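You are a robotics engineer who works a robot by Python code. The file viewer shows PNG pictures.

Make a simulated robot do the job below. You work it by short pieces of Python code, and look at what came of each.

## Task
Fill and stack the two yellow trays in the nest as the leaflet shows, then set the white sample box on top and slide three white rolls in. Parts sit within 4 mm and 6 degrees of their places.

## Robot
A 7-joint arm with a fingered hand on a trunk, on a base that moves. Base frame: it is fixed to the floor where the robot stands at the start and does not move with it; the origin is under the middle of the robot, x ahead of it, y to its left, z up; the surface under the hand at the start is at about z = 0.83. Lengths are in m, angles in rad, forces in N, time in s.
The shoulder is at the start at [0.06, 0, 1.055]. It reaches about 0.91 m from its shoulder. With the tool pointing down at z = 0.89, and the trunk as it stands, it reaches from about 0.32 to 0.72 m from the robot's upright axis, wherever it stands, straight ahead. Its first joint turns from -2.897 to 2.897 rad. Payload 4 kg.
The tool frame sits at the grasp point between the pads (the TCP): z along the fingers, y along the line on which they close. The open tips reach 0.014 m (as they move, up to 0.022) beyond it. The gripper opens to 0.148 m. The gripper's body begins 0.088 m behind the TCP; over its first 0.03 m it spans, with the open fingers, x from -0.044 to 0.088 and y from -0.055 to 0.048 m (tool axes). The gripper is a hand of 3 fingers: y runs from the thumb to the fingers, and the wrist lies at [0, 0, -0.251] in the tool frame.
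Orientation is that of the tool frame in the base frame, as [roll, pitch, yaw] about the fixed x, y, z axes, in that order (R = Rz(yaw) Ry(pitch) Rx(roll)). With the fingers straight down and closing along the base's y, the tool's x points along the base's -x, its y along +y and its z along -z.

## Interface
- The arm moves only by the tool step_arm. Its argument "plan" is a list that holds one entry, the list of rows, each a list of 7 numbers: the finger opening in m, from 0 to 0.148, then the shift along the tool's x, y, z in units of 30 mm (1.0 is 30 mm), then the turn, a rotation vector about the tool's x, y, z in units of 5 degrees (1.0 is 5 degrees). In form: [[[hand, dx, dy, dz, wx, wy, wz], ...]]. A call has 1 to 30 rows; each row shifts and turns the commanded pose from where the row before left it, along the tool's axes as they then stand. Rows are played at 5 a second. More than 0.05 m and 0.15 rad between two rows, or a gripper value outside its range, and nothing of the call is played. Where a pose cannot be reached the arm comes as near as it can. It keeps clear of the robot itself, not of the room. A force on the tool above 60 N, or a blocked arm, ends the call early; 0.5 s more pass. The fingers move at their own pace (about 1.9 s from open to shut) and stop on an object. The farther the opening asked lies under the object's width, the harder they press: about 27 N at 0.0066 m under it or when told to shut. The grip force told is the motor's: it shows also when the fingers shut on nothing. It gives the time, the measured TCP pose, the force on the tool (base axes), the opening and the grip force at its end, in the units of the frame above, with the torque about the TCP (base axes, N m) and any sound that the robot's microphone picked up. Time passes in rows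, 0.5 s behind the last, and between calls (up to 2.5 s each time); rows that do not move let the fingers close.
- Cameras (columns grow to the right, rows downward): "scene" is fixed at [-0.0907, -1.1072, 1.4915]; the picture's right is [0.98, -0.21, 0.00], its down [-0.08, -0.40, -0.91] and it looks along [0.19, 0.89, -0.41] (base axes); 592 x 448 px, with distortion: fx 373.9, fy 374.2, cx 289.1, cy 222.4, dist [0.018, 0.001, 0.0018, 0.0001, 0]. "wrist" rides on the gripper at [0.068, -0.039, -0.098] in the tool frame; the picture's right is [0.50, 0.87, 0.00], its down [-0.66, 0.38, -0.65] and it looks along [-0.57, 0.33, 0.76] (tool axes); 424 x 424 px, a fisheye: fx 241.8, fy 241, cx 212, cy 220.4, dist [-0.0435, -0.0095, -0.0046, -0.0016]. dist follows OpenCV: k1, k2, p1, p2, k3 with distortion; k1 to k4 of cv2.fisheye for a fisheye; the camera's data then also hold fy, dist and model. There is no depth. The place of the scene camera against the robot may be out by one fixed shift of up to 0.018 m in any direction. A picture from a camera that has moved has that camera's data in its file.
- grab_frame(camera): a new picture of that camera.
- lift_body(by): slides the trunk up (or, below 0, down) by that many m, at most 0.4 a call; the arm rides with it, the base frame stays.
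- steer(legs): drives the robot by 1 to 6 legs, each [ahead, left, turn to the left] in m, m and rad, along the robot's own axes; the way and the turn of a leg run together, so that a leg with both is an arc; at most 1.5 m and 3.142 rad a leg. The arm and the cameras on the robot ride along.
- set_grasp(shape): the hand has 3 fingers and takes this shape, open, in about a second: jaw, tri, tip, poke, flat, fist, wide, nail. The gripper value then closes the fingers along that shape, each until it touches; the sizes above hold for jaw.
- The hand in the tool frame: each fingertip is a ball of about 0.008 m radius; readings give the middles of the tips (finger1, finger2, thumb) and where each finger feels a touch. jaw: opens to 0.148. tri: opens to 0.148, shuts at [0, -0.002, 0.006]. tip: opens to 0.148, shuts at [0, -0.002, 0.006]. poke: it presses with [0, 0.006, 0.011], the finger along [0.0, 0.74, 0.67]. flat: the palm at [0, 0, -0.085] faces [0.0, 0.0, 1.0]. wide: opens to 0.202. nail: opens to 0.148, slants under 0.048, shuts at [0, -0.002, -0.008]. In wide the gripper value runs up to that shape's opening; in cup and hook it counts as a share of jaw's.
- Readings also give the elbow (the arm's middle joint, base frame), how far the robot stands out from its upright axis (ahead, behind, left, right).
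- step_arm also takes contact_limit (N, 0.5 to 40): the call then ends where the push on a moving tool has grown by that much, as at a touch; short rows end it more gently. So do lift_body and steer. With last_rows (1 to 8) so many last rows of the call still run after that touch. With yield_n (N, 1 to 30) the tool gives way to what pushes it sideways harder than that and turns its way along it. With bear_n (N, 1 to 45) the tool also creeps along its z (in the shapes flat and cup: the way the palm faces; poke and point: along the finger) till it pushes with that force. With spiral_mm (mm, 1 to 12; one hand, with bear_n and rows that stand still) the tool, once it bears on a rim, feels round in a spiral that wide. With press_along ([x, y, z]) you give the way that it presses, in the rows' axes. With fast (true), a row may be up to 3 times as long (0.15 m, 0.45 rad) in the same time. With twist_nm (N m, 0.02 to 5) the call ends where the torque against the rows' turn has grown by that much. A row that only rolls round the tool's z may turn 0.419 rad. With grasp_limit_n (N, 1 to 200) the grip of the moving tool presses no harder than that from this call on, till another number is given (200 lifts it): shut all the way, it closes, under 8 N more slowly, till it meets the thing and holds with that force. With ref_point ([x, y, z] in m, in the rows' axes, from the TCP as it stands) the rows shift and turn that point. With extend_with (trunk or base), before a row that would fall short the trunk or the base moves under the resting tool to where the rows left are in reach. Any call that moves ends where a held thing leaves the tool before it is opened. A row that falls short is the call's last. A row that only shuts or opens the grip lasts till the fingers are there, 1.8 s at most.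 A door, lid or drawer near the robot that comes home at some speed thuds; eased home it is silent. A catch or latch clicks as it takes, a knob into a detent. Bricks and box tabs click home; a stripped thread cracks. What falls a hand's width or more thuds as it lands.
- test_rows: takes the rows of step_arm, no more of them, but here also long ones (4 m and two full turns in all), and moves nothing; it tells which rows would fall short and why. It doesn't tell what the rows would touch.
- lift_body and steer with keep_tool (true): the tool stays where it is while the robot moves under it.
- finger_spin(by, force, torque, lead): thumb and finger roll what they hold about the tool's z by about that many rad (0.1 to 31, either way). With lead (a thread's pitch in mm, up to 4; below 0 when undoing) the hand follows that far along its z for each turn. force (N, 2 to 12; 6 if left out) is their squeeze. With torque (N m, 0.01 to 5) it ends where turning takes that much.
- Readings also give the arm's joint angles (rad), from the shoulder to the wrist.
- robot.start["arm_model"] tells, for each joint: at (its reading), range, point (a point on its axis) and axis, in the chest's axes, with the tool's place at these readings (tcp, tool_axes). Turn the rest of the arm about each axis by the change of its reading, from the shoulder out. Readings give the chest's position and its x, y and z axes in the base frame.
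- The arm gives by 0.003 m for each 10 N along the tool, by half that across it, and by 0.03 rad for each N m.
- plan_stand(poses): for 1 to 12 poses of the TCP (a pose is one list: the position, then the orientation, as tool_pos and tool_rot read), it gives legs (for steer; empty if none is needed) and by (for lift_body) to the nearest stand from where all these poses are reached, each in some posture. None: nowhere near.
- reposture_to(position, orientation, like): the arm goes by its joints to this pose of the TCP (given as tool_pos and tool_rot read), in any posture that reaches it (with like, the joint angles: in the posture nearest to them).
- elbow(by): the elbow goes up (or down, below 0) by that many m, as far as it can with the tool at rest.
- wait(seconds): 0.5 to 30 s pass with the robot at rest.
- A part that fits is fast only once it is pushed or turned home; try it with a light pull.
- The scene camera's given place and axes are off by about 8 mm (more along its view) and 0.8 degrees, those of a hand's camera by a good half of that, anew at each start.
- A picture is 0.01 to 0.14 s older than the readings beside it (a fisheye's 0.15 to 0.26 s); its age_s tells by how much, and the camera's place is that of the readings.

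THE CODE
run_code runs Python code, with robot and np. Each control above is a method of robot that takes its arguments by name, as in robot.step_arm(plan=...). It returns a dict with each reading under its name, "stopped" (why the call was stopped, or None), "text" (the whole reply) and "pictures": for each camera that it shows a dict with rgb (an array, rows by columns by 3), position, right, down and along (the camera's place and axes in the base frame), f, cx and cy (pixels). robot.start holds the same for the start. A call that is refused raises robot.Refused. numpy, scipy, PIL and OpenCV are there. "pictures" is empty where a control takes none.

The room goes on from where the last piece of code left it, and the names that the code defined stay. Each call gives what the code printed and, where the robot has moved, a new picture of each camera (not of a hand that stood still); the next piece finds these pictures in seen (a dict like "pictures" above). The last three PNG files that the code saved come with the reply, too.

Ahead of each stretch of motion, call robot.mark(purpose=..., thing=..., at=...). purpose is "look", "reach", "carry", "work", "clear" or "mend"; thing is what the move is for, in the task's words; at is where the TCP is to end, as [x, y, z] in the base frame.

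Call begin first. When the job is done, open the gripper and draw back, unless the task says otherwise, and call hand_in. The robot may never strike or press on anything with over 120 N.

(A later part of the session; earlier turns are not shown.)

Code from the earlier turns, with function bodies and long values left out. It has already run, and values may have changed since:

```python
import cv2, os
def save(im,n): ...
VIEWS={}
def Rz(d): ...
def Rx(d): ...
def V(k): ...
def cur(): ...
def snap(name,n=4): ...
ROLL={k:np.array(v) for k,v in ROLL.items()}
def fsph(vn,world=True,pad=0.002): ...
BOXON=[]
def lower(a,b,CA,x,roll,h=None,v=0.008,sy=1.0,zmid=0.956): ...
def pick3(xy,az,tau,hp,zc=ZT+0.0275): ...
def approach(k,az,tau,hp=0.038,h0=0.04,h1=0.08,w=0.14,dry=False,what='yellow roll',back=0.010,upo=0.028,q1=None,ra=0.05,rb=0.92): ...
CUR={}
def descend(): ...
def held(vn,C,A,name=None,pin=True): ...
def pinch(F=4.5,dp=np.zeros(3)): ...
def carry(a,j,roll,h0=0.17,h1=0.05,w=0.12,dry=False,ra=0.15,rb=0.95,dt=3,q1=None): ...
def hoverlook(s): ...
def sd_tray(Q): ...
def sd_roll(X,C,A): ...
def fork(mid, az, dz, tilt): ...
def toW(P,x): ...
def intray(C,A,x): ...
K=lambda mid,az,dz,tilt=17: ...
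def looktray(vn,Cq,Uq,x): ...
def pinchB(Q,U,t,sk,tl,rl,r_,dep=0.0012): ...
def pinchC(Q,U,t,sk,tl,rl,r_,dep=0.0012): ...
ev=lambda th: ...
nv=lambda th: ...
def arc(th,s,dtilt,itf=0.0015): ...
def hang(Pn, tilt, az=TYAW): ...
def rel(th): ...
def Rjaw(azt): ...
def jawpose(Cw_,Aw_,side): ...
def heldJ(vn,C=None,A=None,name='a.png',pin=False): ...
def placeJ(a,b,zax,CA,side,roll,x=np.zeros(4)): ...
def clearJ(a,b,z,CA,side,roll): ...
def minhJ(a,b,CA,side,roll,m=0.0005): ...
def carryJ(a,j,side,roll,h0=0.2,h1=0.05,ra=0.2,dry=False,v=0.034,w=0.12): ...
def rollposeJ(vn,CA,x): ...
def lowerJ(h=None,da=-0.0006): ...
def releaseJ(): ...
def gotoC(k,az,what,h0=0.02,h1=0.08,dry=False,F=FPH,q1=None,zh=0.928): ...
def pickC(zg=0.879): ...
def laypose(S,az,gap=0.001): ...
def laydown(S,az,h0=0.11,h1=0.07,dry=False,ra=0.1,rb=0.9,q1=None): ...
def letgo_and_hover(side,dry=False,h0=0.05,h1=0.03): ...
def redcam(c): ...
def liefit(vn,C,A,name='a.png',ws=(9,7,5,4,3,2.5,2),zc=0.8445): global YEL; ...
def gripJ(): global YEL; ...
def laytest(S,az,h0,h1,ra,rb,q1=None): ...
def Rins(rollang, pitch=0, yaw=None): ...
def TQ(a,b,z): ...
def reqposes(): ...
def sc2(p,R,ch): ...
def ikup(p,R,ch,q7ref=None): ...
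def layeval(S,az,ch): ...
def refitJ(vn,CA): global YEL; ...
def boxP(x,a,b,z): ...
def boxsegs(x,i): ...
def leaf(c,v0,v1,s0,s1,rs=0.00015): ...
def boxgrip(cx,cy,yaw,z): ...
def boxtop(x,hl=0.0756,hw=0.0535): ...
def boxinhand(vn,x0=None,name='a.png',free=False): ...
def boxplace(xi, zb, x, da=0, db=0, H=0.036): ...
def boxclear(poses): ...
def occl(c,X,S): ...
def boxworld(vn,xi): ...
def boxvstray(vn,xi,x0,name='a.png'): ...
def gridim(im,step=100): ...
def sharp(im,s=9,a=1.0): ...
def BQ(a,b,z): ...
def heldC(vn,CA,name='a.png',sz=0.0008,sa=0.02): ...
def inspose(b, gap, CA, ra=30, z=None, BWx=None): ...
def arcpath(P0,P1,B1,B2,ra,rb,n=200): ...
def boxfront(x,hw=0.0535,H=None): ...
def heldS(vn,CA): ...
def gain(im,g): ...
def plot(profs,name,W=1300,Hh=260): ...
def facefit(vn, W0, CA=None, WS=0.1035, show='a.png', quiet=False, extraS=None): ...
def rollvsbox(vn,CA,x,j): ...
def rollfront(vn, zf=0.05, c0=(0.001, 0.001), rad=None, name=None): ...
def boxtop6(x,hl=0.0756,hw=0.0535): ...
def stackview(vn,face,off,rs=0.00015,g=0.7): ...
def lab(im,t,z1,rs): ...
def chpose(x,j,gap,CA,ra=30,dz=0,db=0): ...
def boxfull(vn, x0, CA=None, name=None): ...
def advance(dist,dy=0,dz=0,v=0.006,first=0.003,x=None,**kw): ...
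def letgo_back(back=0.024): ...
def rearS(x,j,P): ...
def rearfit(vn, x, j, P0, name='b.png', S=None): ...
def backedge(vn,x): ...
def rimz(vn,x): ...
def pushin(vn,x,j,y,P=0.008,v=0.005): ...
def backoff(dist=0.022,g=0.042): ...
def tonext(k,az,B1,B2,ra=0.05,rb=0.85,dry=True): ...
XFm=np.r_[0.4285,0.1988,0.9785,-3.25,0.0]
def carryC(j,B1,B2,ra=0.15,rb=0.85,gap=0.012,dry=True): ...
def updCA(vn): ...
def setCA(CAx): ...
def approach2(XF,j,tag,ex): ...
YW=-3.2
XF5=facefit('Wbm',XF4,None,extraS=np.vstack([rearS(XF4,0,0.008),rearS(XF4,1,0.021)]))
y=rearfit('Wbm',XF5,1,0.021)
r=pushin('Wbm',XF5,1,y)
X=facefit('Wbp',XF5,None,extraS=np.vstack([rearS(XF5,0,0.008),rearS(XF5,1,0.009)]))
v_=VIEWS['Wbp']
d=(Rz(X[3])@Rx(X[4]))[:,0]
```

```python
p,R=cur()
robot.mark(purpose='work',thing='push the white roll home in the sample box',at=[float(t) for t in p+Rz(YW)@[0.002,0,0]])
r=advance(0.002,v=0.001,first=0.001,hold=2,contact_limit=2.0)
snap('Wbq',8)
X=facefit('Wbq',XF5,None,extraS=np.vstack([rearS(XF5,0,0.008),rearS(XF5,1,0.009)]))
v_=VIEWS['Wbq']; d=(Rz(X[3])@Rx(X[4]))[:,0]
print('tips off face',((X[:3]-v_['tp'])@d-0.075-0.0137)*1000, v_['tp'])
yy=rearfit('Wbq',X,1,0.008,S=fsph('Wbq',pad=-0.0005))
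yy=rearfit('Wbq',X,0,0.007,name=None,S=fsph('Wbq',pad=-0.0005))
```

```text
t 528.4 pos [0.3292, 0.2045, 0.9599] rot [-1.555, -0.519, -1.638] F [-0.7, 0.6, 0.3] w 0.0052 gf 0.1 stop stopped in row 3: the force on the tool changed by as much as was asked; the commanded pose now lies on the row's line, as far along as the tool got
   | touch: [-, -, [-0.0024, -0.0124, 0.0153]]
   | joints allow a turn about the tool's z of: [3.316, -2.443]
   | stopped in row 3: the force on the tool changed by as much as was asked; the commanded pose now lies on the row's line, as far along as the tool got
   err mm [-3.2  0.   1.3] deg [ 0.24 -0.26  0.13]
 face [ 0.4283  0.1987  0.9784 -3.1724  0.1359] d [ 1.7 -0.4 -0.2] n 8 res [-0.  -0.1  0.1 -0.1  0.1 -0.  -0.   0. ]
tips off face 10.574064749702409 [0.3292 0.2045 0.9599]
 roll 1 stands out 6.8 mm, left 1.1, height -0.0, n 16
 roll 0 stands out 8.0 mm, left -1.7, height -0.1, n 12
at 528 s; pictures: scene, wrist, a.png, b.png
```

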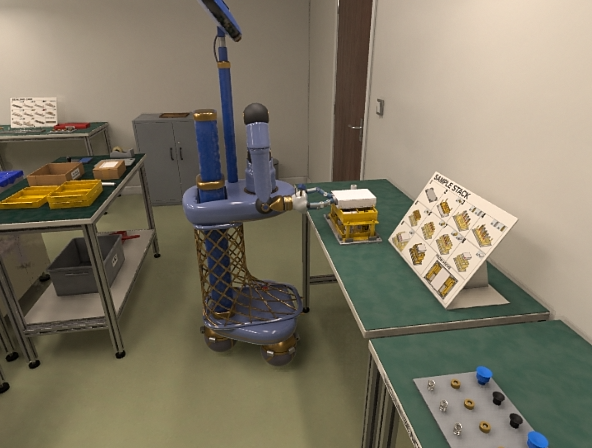

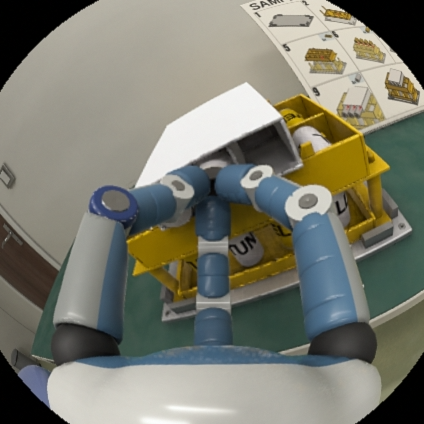

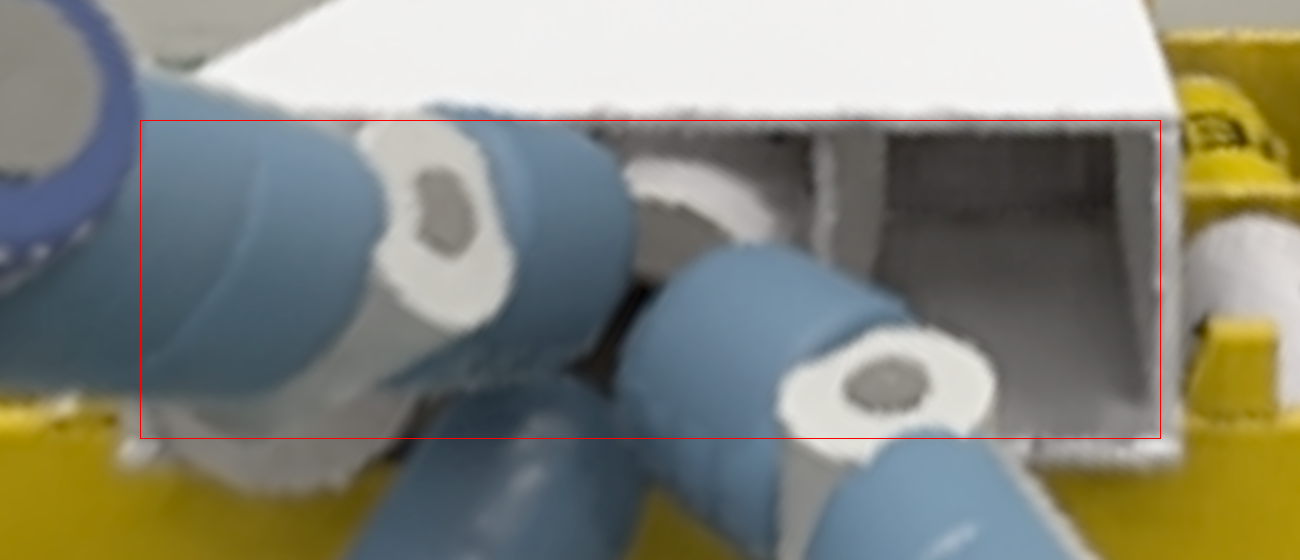

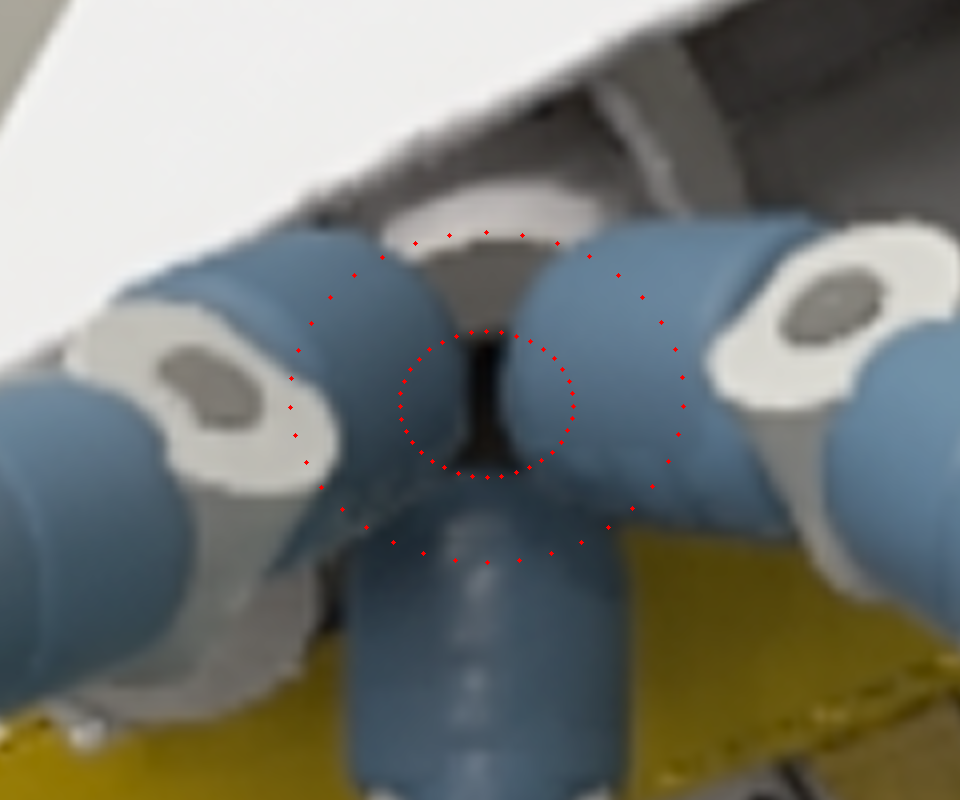

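```python
r=backoff()
snap('Wbo',8)
X=facefit('Wbo',XF5,None,extraS=np.vstack([rearS(XF5,0,0.008),rearS(XF5,1,0.008)]))
y1=rearfit('Wbo',X,1,0.008)
y0=rearfit('Wbo',X,0,0.008,name='c.png')
print(rimz('Wbo',X), backedge('Wbo',X))
```

```text
t 529.6 pos [0.3095, 0.2065, 0.9635] rot [-1.555, -0.519, -1.638] F [-0.1, 0.4, 0.3] w 0.0436 gf 0.1 stop None
   | mean force: [0.08, -0.39, 0.1]
   | joints allow a turn about the tool's z of: [3.316, -2.618]
   err mm [2.3 0.8 1.6] deg [-0.  0. -0.]
 face [ 0.4301  0.1995  0.9787 -3.3274 -0.0301] d [3.4 0.4 0.1] n 12 res [-0.1  0.   0.   0.   0.1  0.   0.   0.  -0.2  0.3 -0.   0. ]
 roll 1 stands out 6.9 mm, left -0.2, height -0.6, n 71
 roll 0 stands out 8.0 mm, left -2.2, height -0.2, n 57
-0.03799999999999994 [-0.0004 -0.0004 -0.0003]
at 530 s; pictures: scene, wrist, a.png, b.png, c.png
```

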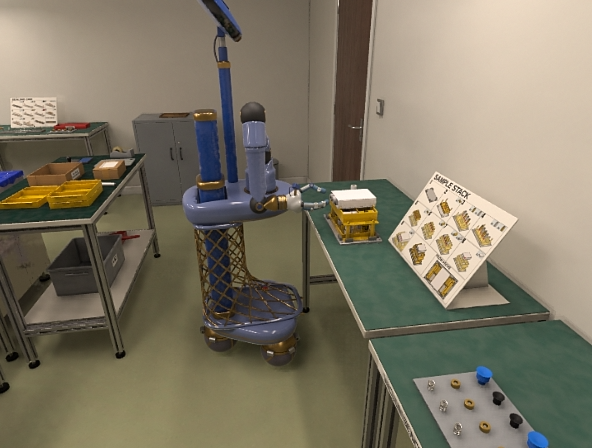

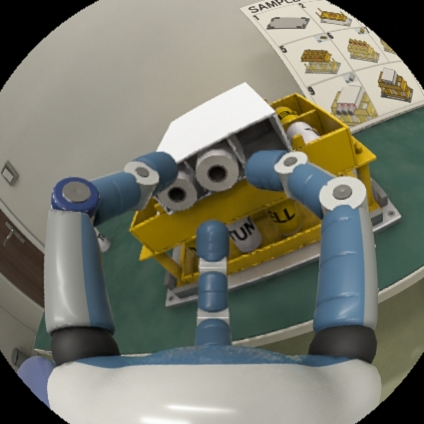

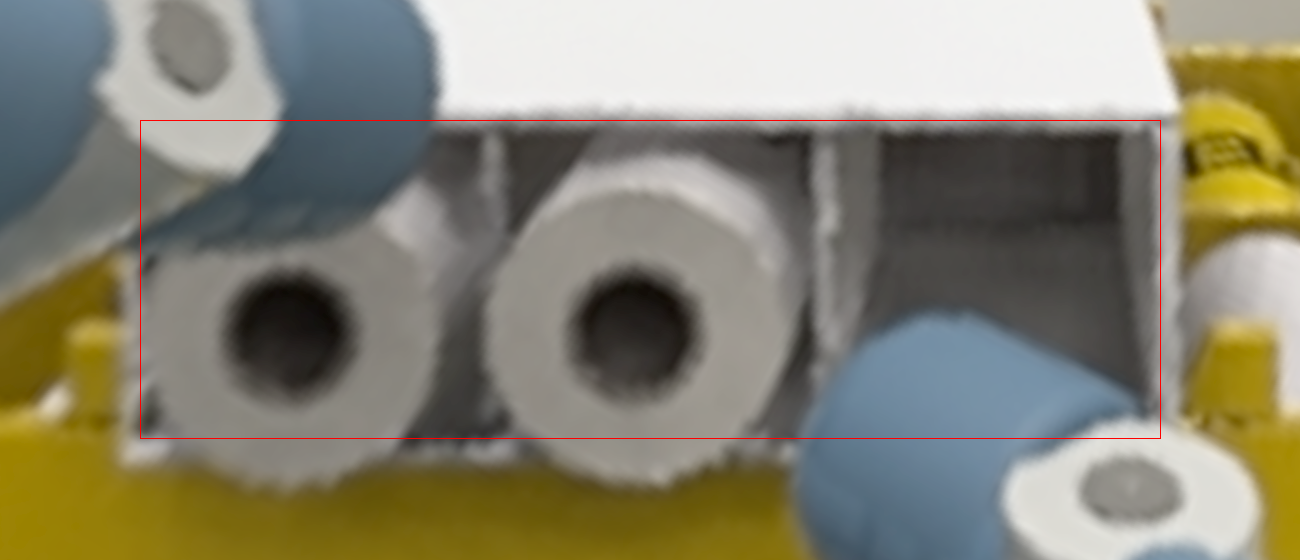

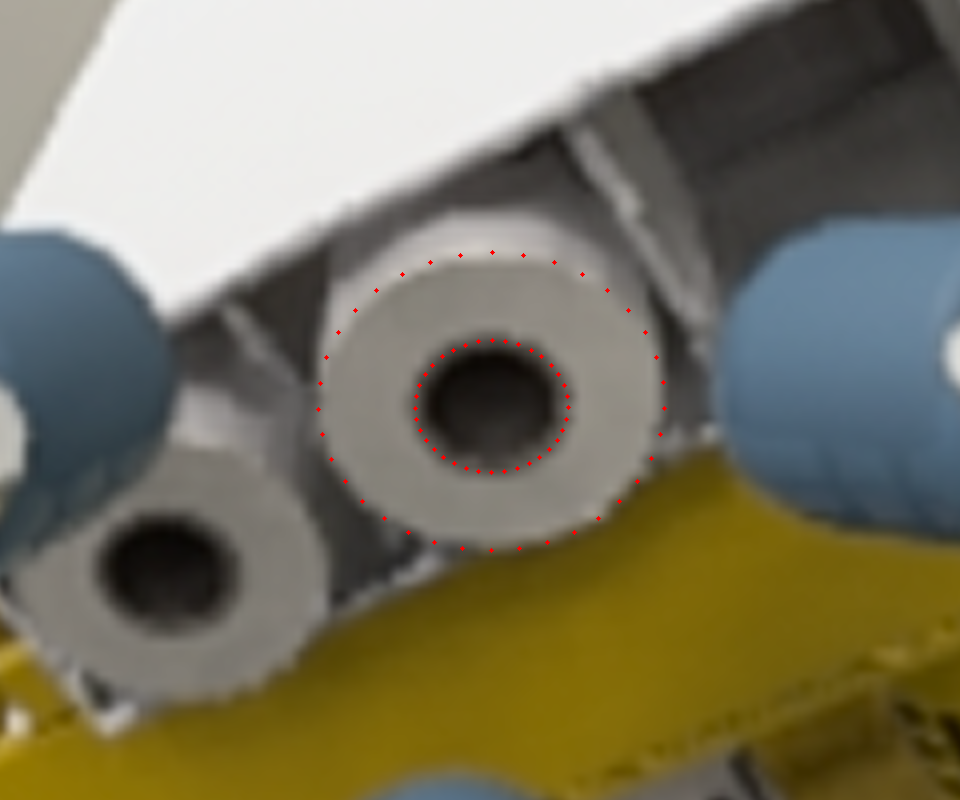

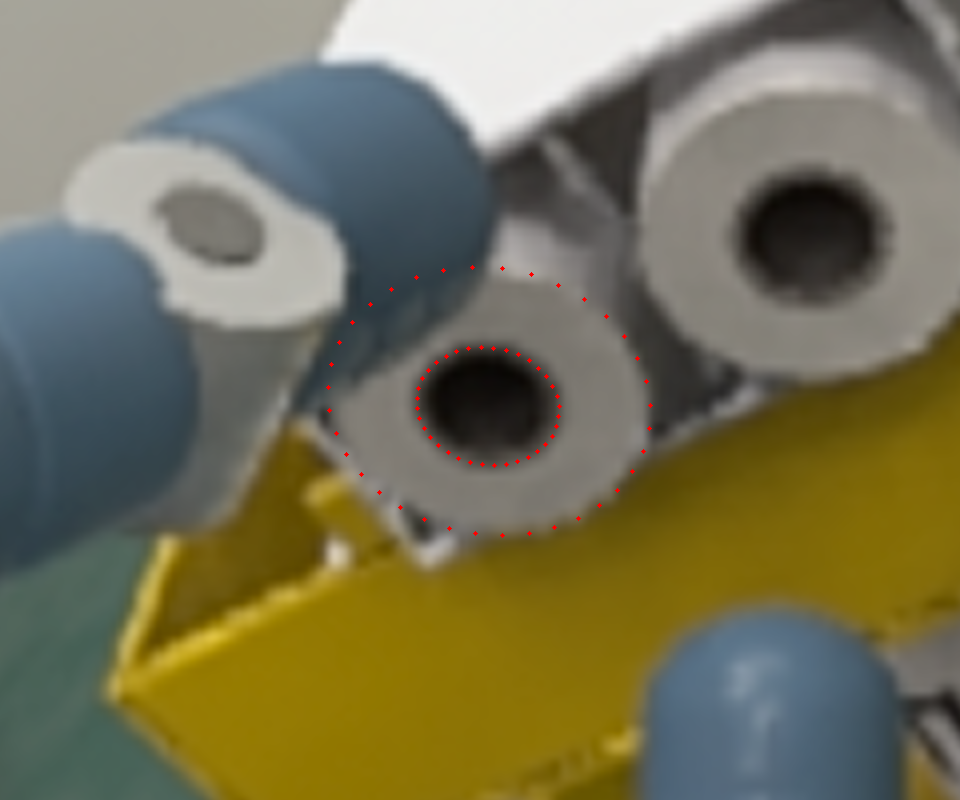

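```python
BOXON.append(((-0.0755,0,0.9565),(0.004,0.0145,0.0145)))
print(ROLL)
for az in (70,80,90):
    print('az',az); tonext('W9',az,[-0.05,0.045,0.115],[-0.03,0,0.10],dry=True)
```

```text
{'W9': array([0.5649, 0.5441])}
az 70
rows 26
 hand sta:29 sta:31 sta:30 sta:30 sta:31 sta:34 sta:39 sta:43 sta:43 sta:41 sta:42 sta:48 sta:59 sta:70 sta:78 sta:88 sta:98 sta:110 sta:123 W9:130 W9:114 W9:98 W9:82 W9:62 W9:42 W9:32
 arm 0.101 0.181 qmin [ 0.01  0.13  0.    1.79 -0.    0.88 -0.75] qmax [ 1.75  0.75  0.    2.3   1.45  1.6  -0.18] none 0
every row is in reach
fingertips at the last pose, as now bent (base frame): [[0.577, 0.571, 0.924], [0.585, 0.521, 0.924], [0.539, 0.539, 0.925]] zmax 1.029
az 80
rows 27
 hand sta:29 sta:31 sta:30 sta:29 sta:30 sta:32 sta:37 sta:40 sta:39 sta:36 sta:35 sta:41 sta:51 sta:62 sta:72 sta:81 sta:91 sta:102 sta:114 sta:127 W9:129 W9:114 W9:99 W9:82 W9:62 W9:42 W9:32
 arm 0.1 0.172 qmin [ 0.01  0.16  0.    1.79 -0.    0.88 -0.84] qmax [ 1.75  0.75  0.    2.3   1.45  1.62 -0.35] none 0
every row is in reach
fingertips at the last pose, as now bent (base frame): [[0.572, 0.572, 0.923], [0.589, 0.525, 0.924], [0.54, 0.534, 0.925]] zmax 1.029
az 90
rows 28
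 hand sta:28 sta:28 sta:25 sta:28 sta:34 sta:40 sta:38 sta:40 sta:46 sta:56 sta:65 sta:69 sta:77 sta:89 sta:101 sta:115 sta:122 sta:126 sta:133 sta:140 W9:138 W9:122 W9:107 W9:93 W9:80 W9:62 W9:41 W9:32
 arm -0.037 0.224 qmin [-0.11 -0.25  0.    1.79 -2.89  0.84 -0.59] qmax [1.76 0.75 0.   3.09 2.95 1.59 0.16] none 0
would fall short: row 4, 5, 6, 7, 8, 9, 10, 11, 12, 13, 14, 15, 16, 17, 18, 19, 20, 21, 22, 23, 24, 25 (row 4: joint 4 at its end (1 is at the shoulder); short by 0.016 m and 0.122 rad; another postur zmax 1.029
at 530 s; pictures: scene, wrist
```

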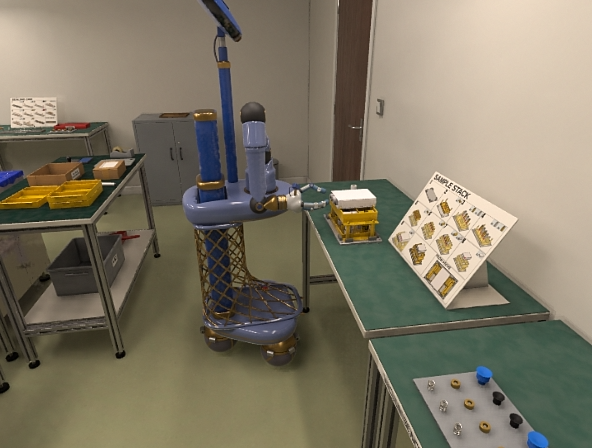

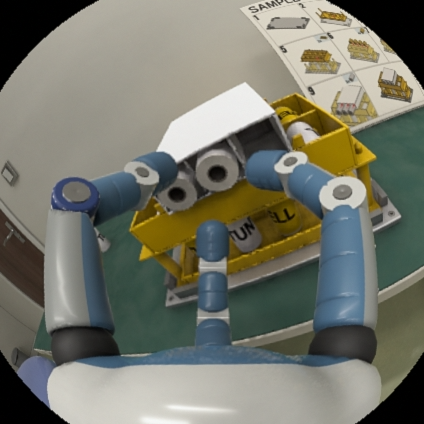

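```python
tonext('W9',70,[-0.05,0.045,0.115],[-0.03,0,0.10],dry=False)
print(CUR)
```

```text
rows 26
 hand sta:29 sta:31 sta:30 sta:30 sta:31 sta:34 sta:39 sta:43 sta:43 sta:41 sta:42 sta:48 sta:59 sta:70 sta:78 sta:88 sta:98 sta:110 sta:123 W9:130 W9:114 W9:98 W9:82 W9:62 W9:42 W9:32
 arm 0.101 0.181 qmin [ 0.01  0.13  0.    1.79 -0.    0.88 -0.75] qmax [ 1.75  0.75  0.    2.3   1.45  1.6  -0.18] none 0
every row is in reach
fingertips at the last pose, as now bent (base frame): [[0.577, 0.571, 0.924], [0.585, 0.521, 0.924], [0.539, 0.539, 0.925]] zmax 1.029
t 535.4 pos [0.5674, 0.5433, 0.9294] rot [-3.135, -0.002, 1.739] F [0.8, 1.5, 0.7] w 0.0441 gf 0.0 stop None
   | mean force: [0.01, -0.21, -0.69]
   | joints allow a turn about the tool's z of: [4.014, -3.665]
   err mm [ 2.5 -0.8 -0.6] deg [ 0.05  0.39 -0.36]
hole [0.5644 0.5432] [-0.6 -0.9] (110.7, 13.0, 48) [ 0.384  0.52   0.485  1.777 -0.293  0.923  0.059]
fit n 118 inl 116 med 0.24
W9a roll at [0.5637 0.5437 0.8601] shift [-0.7  0.5]
{'k': 'W9', 'az': 70, 'what': 'white roll', 'R': array([[-0.1737,  0.9848,  0.    ],
       [ 0.9848,  0.1737,  0.    ],
       [ 0.    ,  0.    , -1.    ]]), 'xy': array([0.5644, 0.5432]), 'F': array([[ 0.5  , -0.866,  0.   ],
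       [ 0.866,  0.5  ,  0.   ],
       [ 0.   ,  0.   ,  1.   ]]), 'C': array([0.5637, 0.5437, 0.8601])}
at 535 s; pictures: scene, wrist, a.png
```

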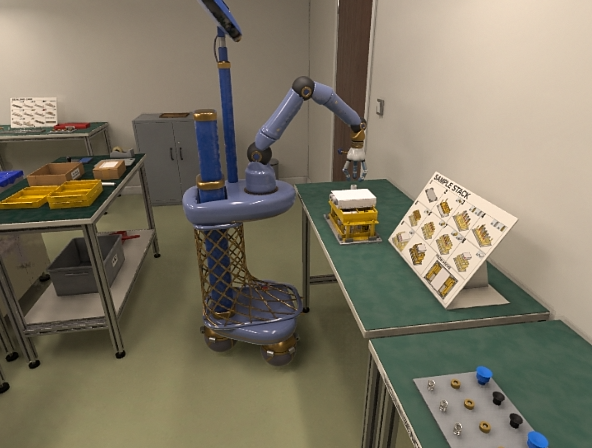

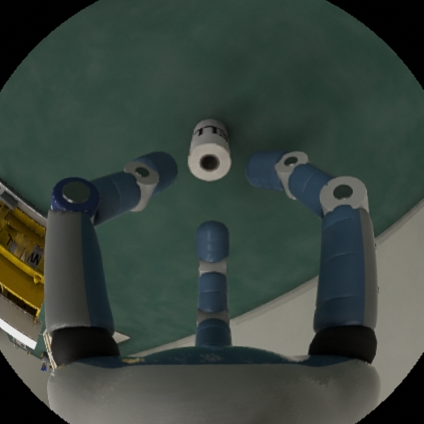

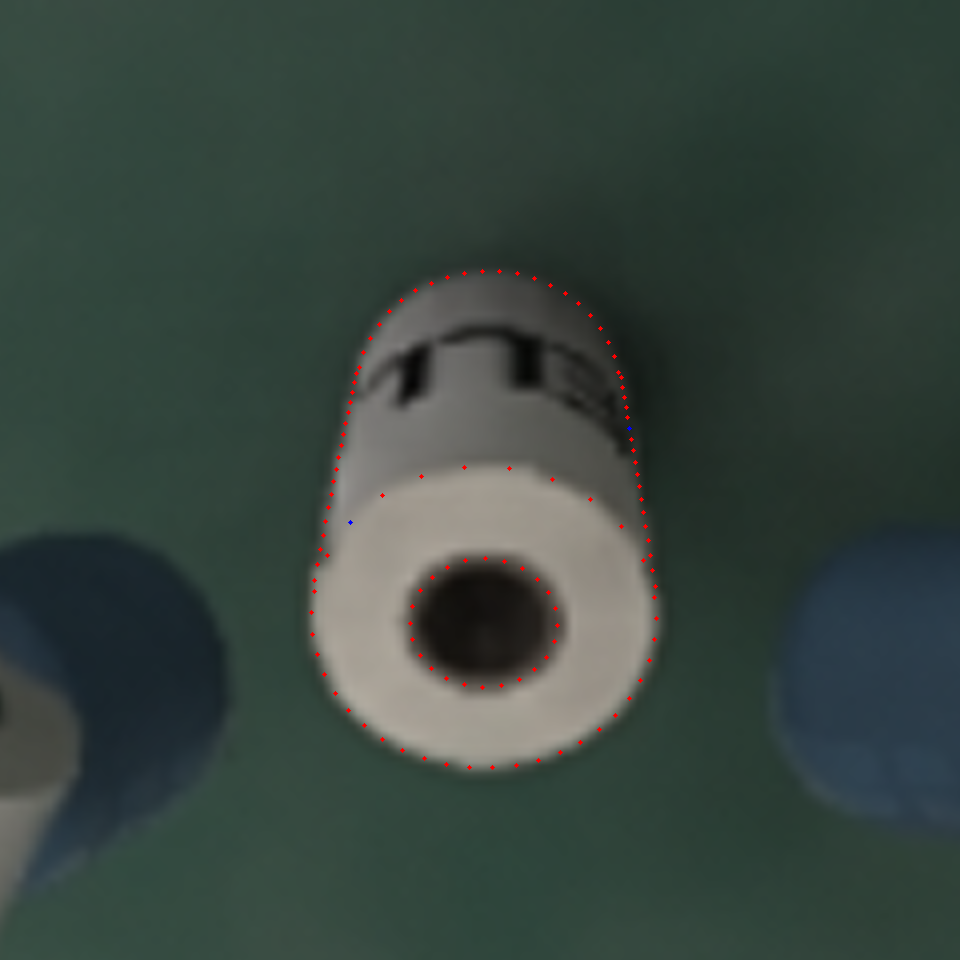

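```python
ok=pickC(zg=0.8812); snap('W9g',6); CUR['CA']=heldC('W9g',CUR['CA'],sa=0.01); print(ok,CUR['CA'])
carryC(2,[-0.02,0,0.19],[-0.09,0.01,0.12],gap=0.015,dry=True)
```

```text
t 538.5 pos [0.5635, 0.5424, 0.8836] rot [3.14, 0.002, 1.747] F [-0.3, 0.3, 0.6] w 0.027 gf 8.0 stop None
   | mean force: [0.36, 0.24, 0.02]
   | touch: [[0.0108, 0.0062, 0.0048], [-0.0118, 0.0067, 0.0051], [-0.0004, -0.0151, 0.0056]]
   | joints allow a turn about the tool's z of: [4.014, -3.665]
   err mm [ 1.  -0.8  1.4] deg [-0.1  -0.11  0.1 ]
held True [-0.0011 -0.0005  0.    ]
roll centre in hand [-1.1 -0.5 24.9]
fit n 101 inl 97 med 0.25
fit n 101 inl 97 med 0.26
W9g in hand [-0.  -0.9 22.8] axis deg [0.5 1.6] front end [ 0.3 -0.1 50.8]
True (array([-0.    , -0.0009,  0.0228]), array([-0.0095, -0.0278, -0.9996]))
rows 30
 hand tab:54 tab:85 tab:111 tab:127 tab:138 sta:144 sta:131 sta:120 sta:110 sta:101 sta:93 sta:85 sta:76 sta:65 sta:55 sta:47 sta:44 sta:46 sta:48 sta:49 sta:46 sta:45 sta:47 sta:50 sta:53 sta:56 sta:58 sta:57 sta:48 sta:43
 roll tab:18 tab:49 tab:75 tab:92 tab:104 tab:114 tab:122 tab:130 tab:136 sta:139 sta:130 sta:122 sta:115 sta:108 sta:101 sta:95 sta:89 sta:81 sta:73 sta:65 sta:57 sta:49 sta:41 sta:38 sta:37 sta:35 sta:33 sta:24 sta:13 sta:8
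 arm 0.134 0.189 qmin [ 0.01  0.14  0.    1.84 -0.    0.8  -0.73] qmax [ 1.82  0.85  0.    2.22  1.41  1.65 -0.18] none 0
every row is in reach
fingertips at the last pose, as now be zmax 1.04
at 539 s; pictures: scene, wrist, a.png
```

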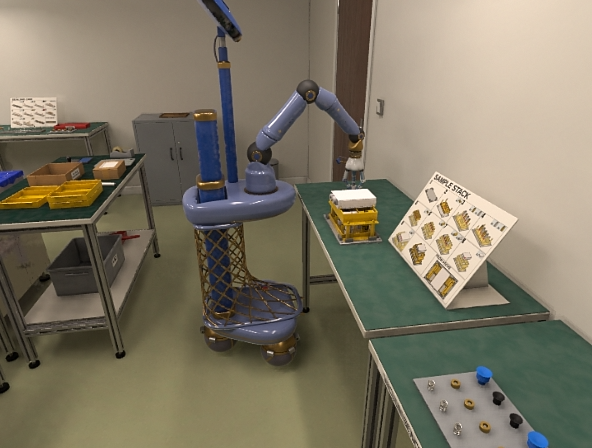

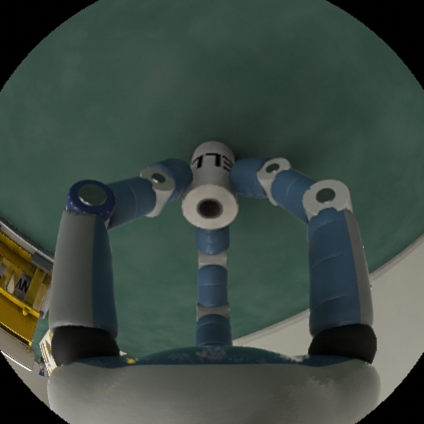

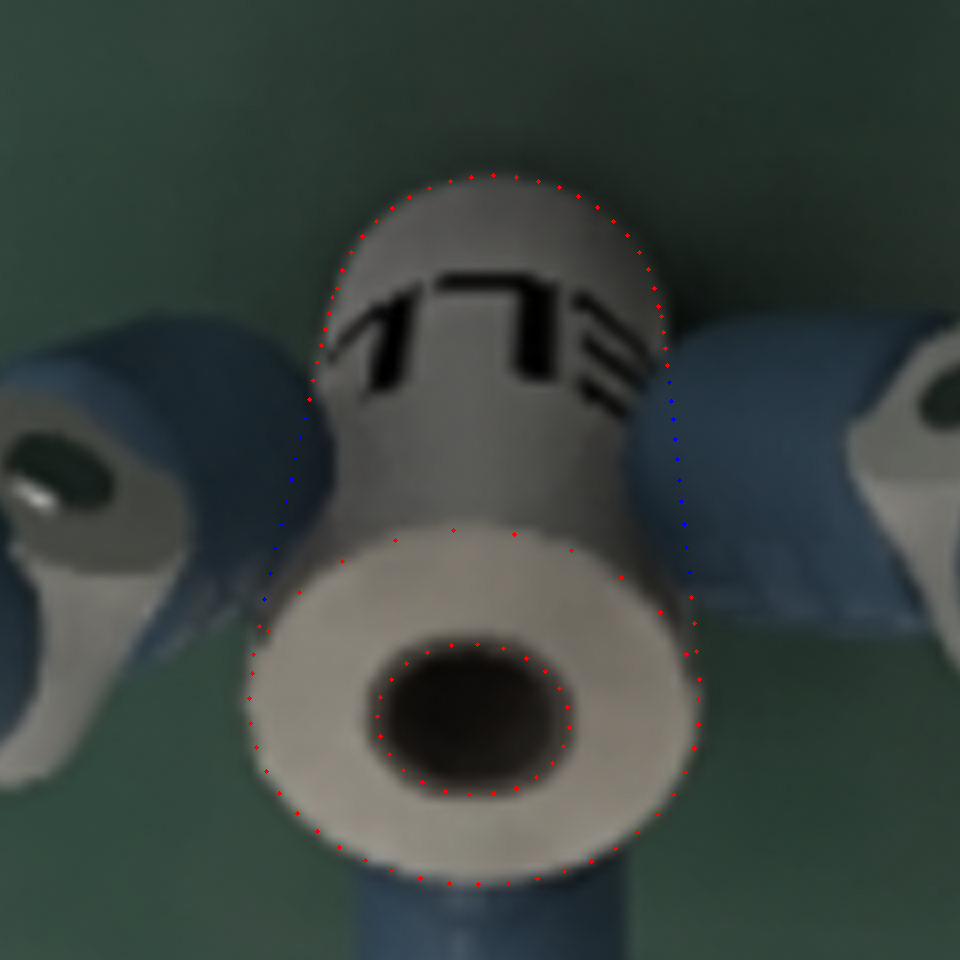

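```python
carryC(2,[-0.02,0,0.19],[-0.09,0.01,0.12],gap=0.015,dry=False)
snap('W9i',8); CAx=heldC('W9i',CUR['CA'],name='b.png',sz=0.001,sa=0.03); print(CAx); updCA('W9i'); print(CUR['CA'])
EX=np.vstack([rearS(XFm,0,0.008),rearS(XFm,1,0.008)])
XF=facefit('W9i',XFm,CUR['CA'],extraS=EX)
```

```text
rows 30
 hand tab:54 tab:85 tab:111 tab:127 tab:138 sta:144 sta:131 sta:120 sta:110 sta:101 sta:93 sta:85 sta:76 sta:65 sta:55 sta:47 sta:44 sta:46 sta:48 sta:49 sta:46 sta:45 sta:47 sta:50 sta:53 sta:56 sta:58 sta:57 sta:48 sta:43
 roll tab:18 tab:49 tab:75 tab:92 tab:104 tab:114 tab:122 tab:130 tab:136 sta:139 sta:130 sta:122 sta:115 sta:108 sta:101 sta:95 sta:89 sta:81 sta:73 sta:65 sta:57 sta:49 sta:41 sta:38 sta:37 sta:35 sta:33 sta:24 sta:13 sta:8
 arm 0.134 0.189 qmin [ 0.01  0.14  0.    1.84 -0.    0.8  -0.73] qmax [ 1.82  0.85  0.    2.22  1.41  1.65 -0.18] none 0
every row is in reach
fingertips at the last pose, as now be zmax 1.04
t 545.0 pos [0.2873, 0.1726, 0.9584] rot [-1.546, -0.525, -1.62] F [0.7, -0.3, -0.1] w 0.0275 gf 9.6 stop None
   | touch: [[0.0113, 0.0063, 0.0045], [-0.0141, 0.0065, 0.0048], [-0.001, -0.0143, 0.0053]]
   | joints allow a turn about the tool's z of: [3.316, -2.618]
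t 545.7 pos [0.2872, 0.1728, 0.9587] rot [-1.546, -0.524, -1.622] F [-0.8, -0.2, -1.1] w 0.0275 gf 9.9 stop None
   | mean force: [0.13, 0.39, -0.36]
   | touch: [[0.0111, 0.0057, 0.0047], [-0.0136, 0.006, 0.0054], [-0.0013, -0.0149, 0.0049]]
   | joints allow a turn about the tool's z of: [3.316, -2.618]
   err mm [ 1.2  1.2 -1.2] deg [-0.03 -0.22 -0.24]
[[0.0165, 0.0092, 0.0043], [-0.0182, 0.0101, 0.005], [0.0005, -0.0205, 0.0061]] [ 1.791  0.857  0.031  2.107  1.41   1.597 -0.346]
fit n 102 inl 92 med 0.25
fit n 102 inl 91 med 0.25
W9i in hand [-0.5 -1.5 22.7] axis deg [-0.   0.8] front end [-0.5 -1.1 50.7]
(array([-0.0005, -0.0015,  0.0227]), array([ 0.    , -0.0138, -0.9999]))
 front end in hand [-0.95 -0.71 14.2 ] n 34 rms mm 0.07
(array([-0.0005, -0.0011,  0.0228]), array([ 0.017 , -0.0139, -0.9998]))
 face [ 0.4275  0.1983  0.9784 -3.2606  0.1002] d [-1.  -0.5 -0.1] n 5 res [-0.  -0.   0.1 -0.1  0.1]
at 546 s; pictures: scene, wrist, b.png, a.png
```

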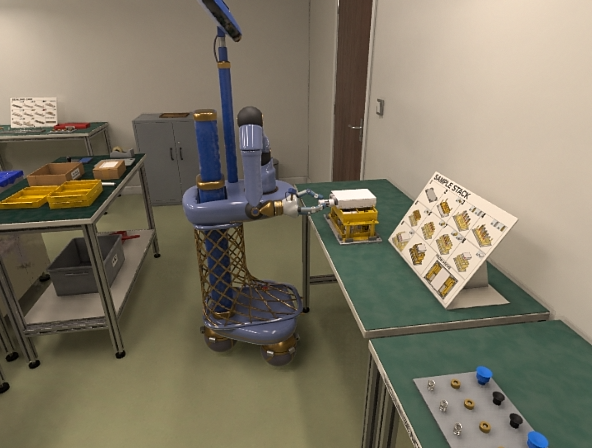

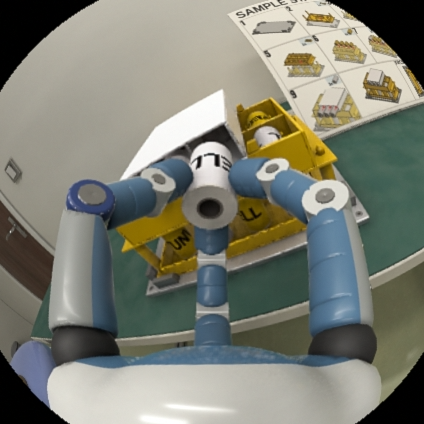

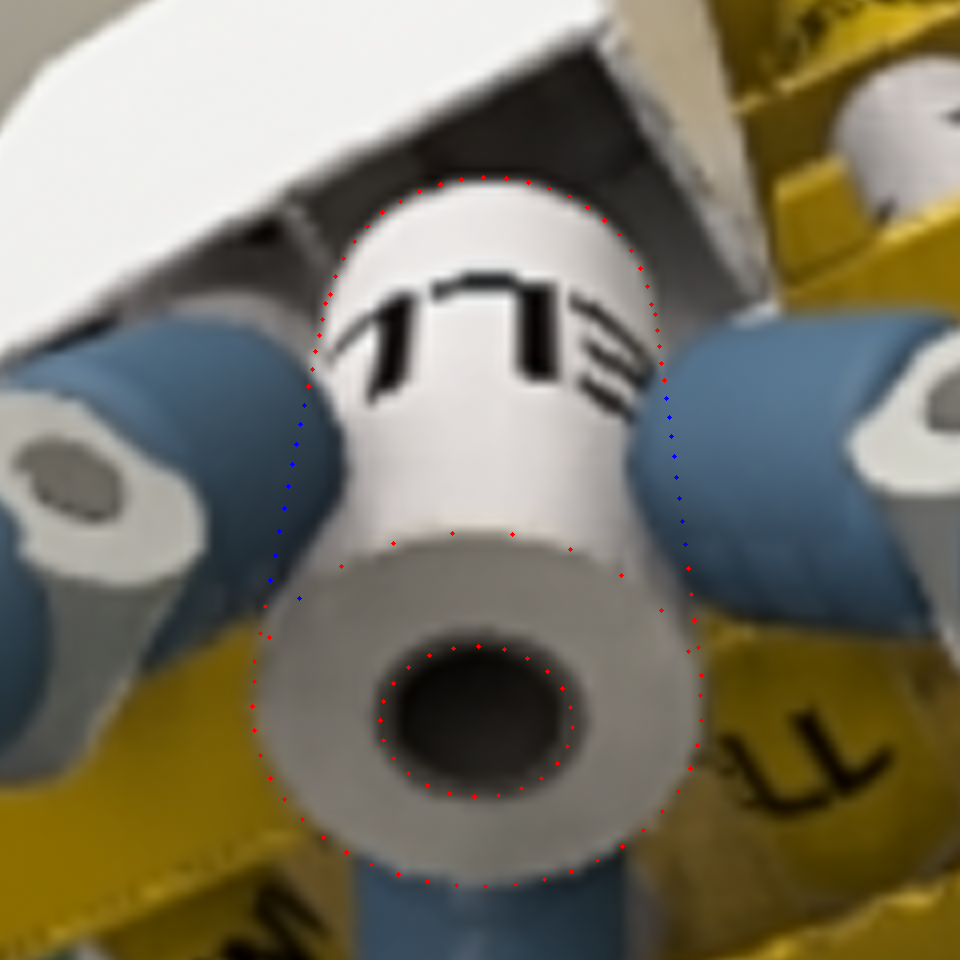

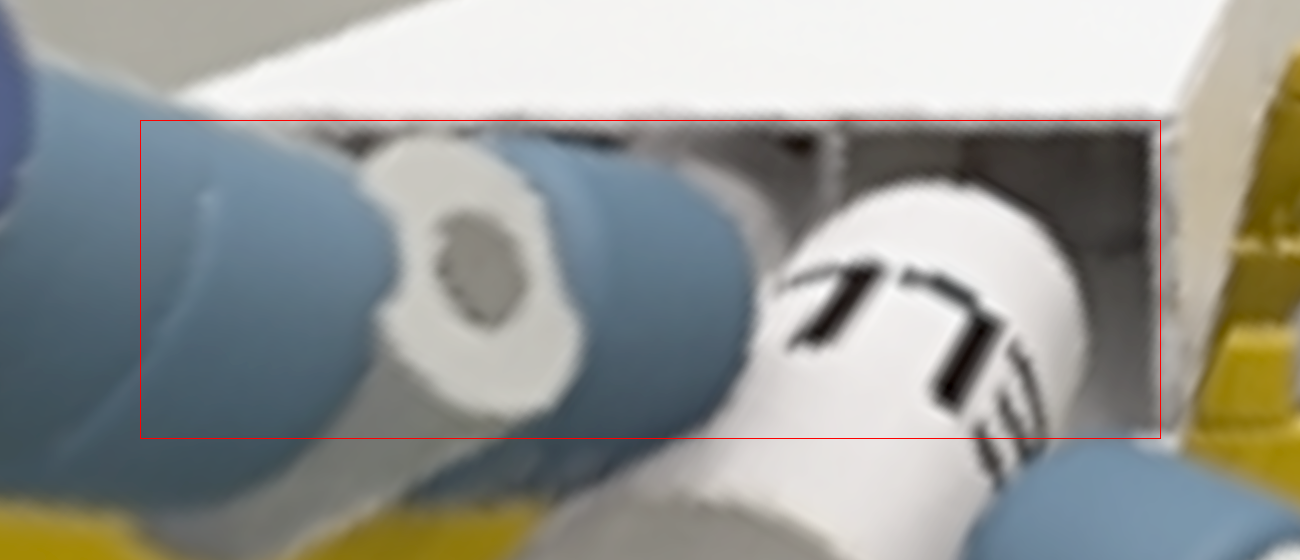

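```python
setCA(CAx); print(CUR['CA']); o,d=rollvsbox('W9i',CUR['CA'],XF,2)
print(rimz('W9i',XF), backedge('W9i',XF))
```

```text
(array([-0.0007, -0.0013,  0.0228]), array([ 0.0078, -0.0204, -0.9998]))
 roll end: gap 12.8 left 2.94 up -0.57 | yaw 0.8 pitch(up) -0.0
-0.03749999999999994 [-0.0007 -0.0007 -0.0008]
at 546 s; pictures: none, as the robot has not moved
```

```python
XF2,o=approach2(XF,2,'W9j',EX)
print(CUR['CA'],rimz('W9j',XF2), backedge('W9j',XF2))
c=V('W9j'); im=cv2.resize(gain(c['rgb'],0.7)[90:250,130:300],None,fx=6,fy=6,interpolation=cv2.INTER_CUBIC); save(im,'c.png')
```

```text
[ 8.7 -2.7  1. ]
t 547.0 pos [0.2972, 0.1698, 0.9601] rot [-1.546, -0.523, -1.629] F [-0.7, -0.2, -1.0] w 0.0275 gf 9.5 stop None
   | mean force: [-0.01, -0.08, -0.09]
   | touch: [[0.0111, 0.0064, 0.0052], [-0.0141, 0.0065, 0.0048], [-0.0012, -0.0154, 0.0055]]
   | joints allow a turn about the tool's z of: [3.316, -2.618]
   err mm [ 1.3 -0.3  0.4] deg [ 0.02 -0.1   0.44]
 front end in hand [-0.92 -0.7  14.2 ] n 34 rms mm 0.08
 face [ 0.4275  0.1985  0.9793 -3.2886  0.1287] d [0.1 0.2 0.9] n 3 res [ 0.1 -0.1  0. ]
 roll end: gap 2.7 left -0.13 up 0.00 | yaw 0.4 pitch(up) 0.0
(array([-0.0007, -0.0013,  0.0228]), array([ 0.0071, -0.0206, -0.9998])) -0.03759999999999994 [-0.0008 -0.001  -0.0011]
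at 547 s; pictures: scene, wrist, a.png, c.png
```

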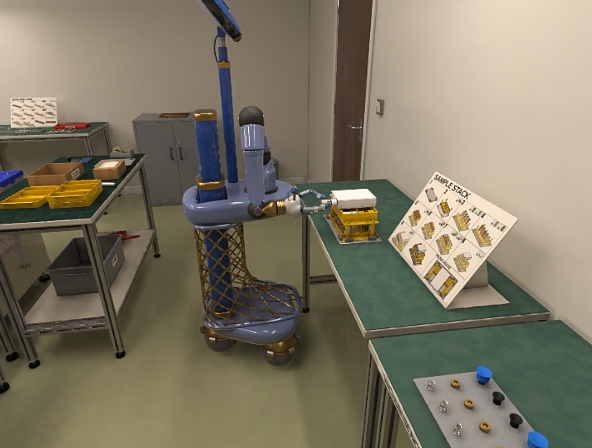

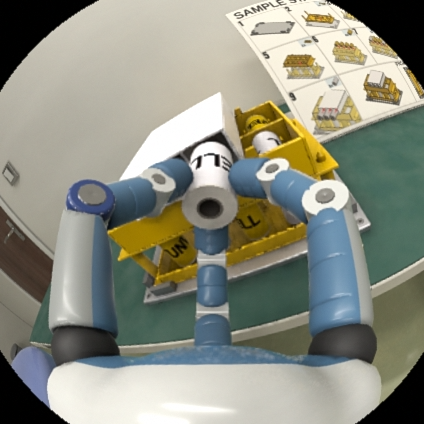

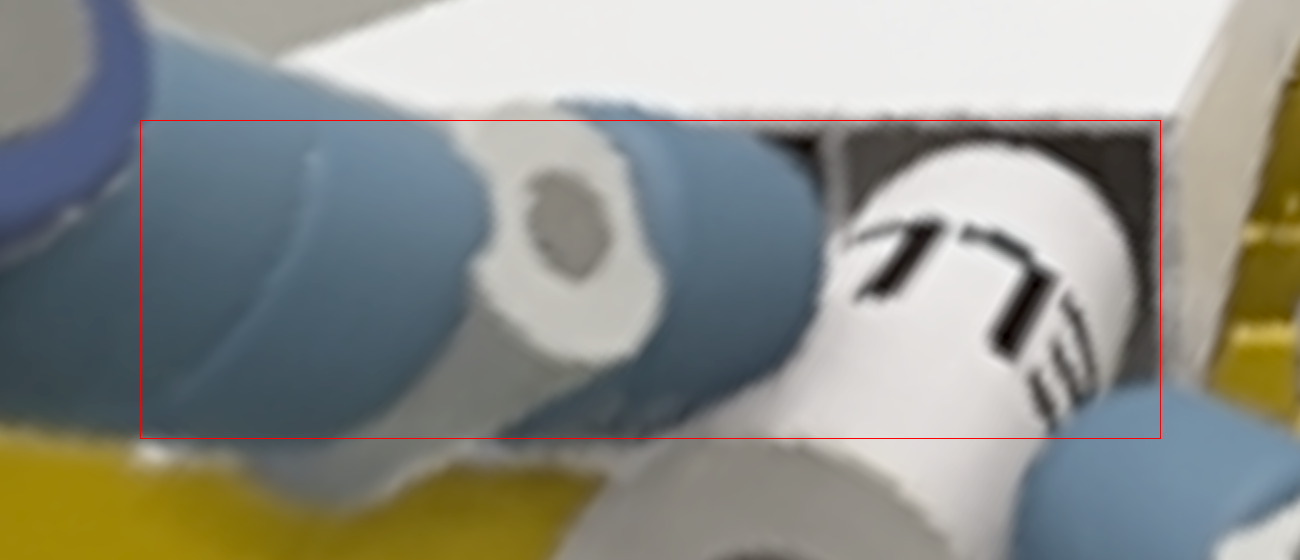

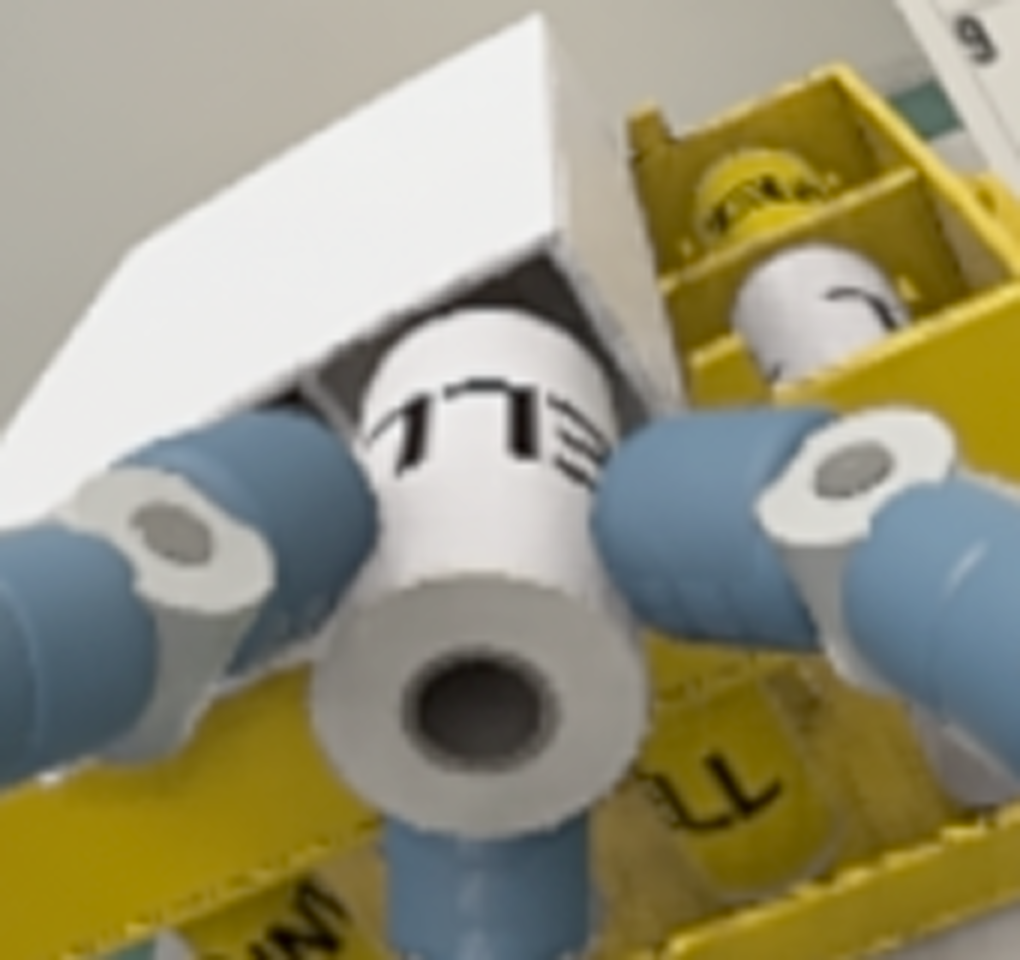

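```python
robot.mark(purpose='work',thing='slide the white roll into the right channel of the sample box',at=[float(v) for v in cur()[0]+Rz(YW)@[o[0]+0.0335,0,0]])
r=advance(o[0]+0.0335,dy=-o[1],dz=-o[2],v=0.006,first=0.002,hold=2,contact_limit=2.2)
snap('W9k',8)
XF3=facefit('W9k',XF2,CUR['CA'],extraS=EX); o3,_=rollvsbox('W9k',CUR['CA'],XF3,2); print(r['fingertips'])
c=V('W9k'); im=cv2.resize(gain(c['rgb'],0.8)[90:250,130:300],None,fx=6,fy=6,interpolation=cv2.INTER_CUBIC); save(im,'c.png')
```

```text
t 549.3 pos [0.3325, 0.1671, 0.9592] rot [-1.545, -0.523, -1.629] F [0.5, -0.6, -0.9] w 0.0276 gf 9.7 stop None
   | mean force: [0.04, -0.33, -0.25]
   | touch: [[0.0114, 0.0067, 0.0057], [-0.0142, 0.0055, 0.005], [-0.0002, -0.0154, 0.0048]]
   | joints allow a turn about the tool's z of: [3.316, -2.618]
   err mm [ 0.4 -1.1 -0.4] deg [ 0.02 -0.15  0.47]
 face [ 0.4275  0.1985  0.979  -3.2894  0.0033] d [-0.1  0.  -0.3] n 1 res [0.]
 roll end: gap -32.7 left -0.74 up -0.66 | yaw 0.5 pitch(up) 0.1
[[0.0165, 0.0092, 0.0043], [-0.0182, 0.0101, 0.005], [0.0005, -0.0205, 0.0061]]
at 549 s; pictures: scene, wrist, a.png, c.png
```

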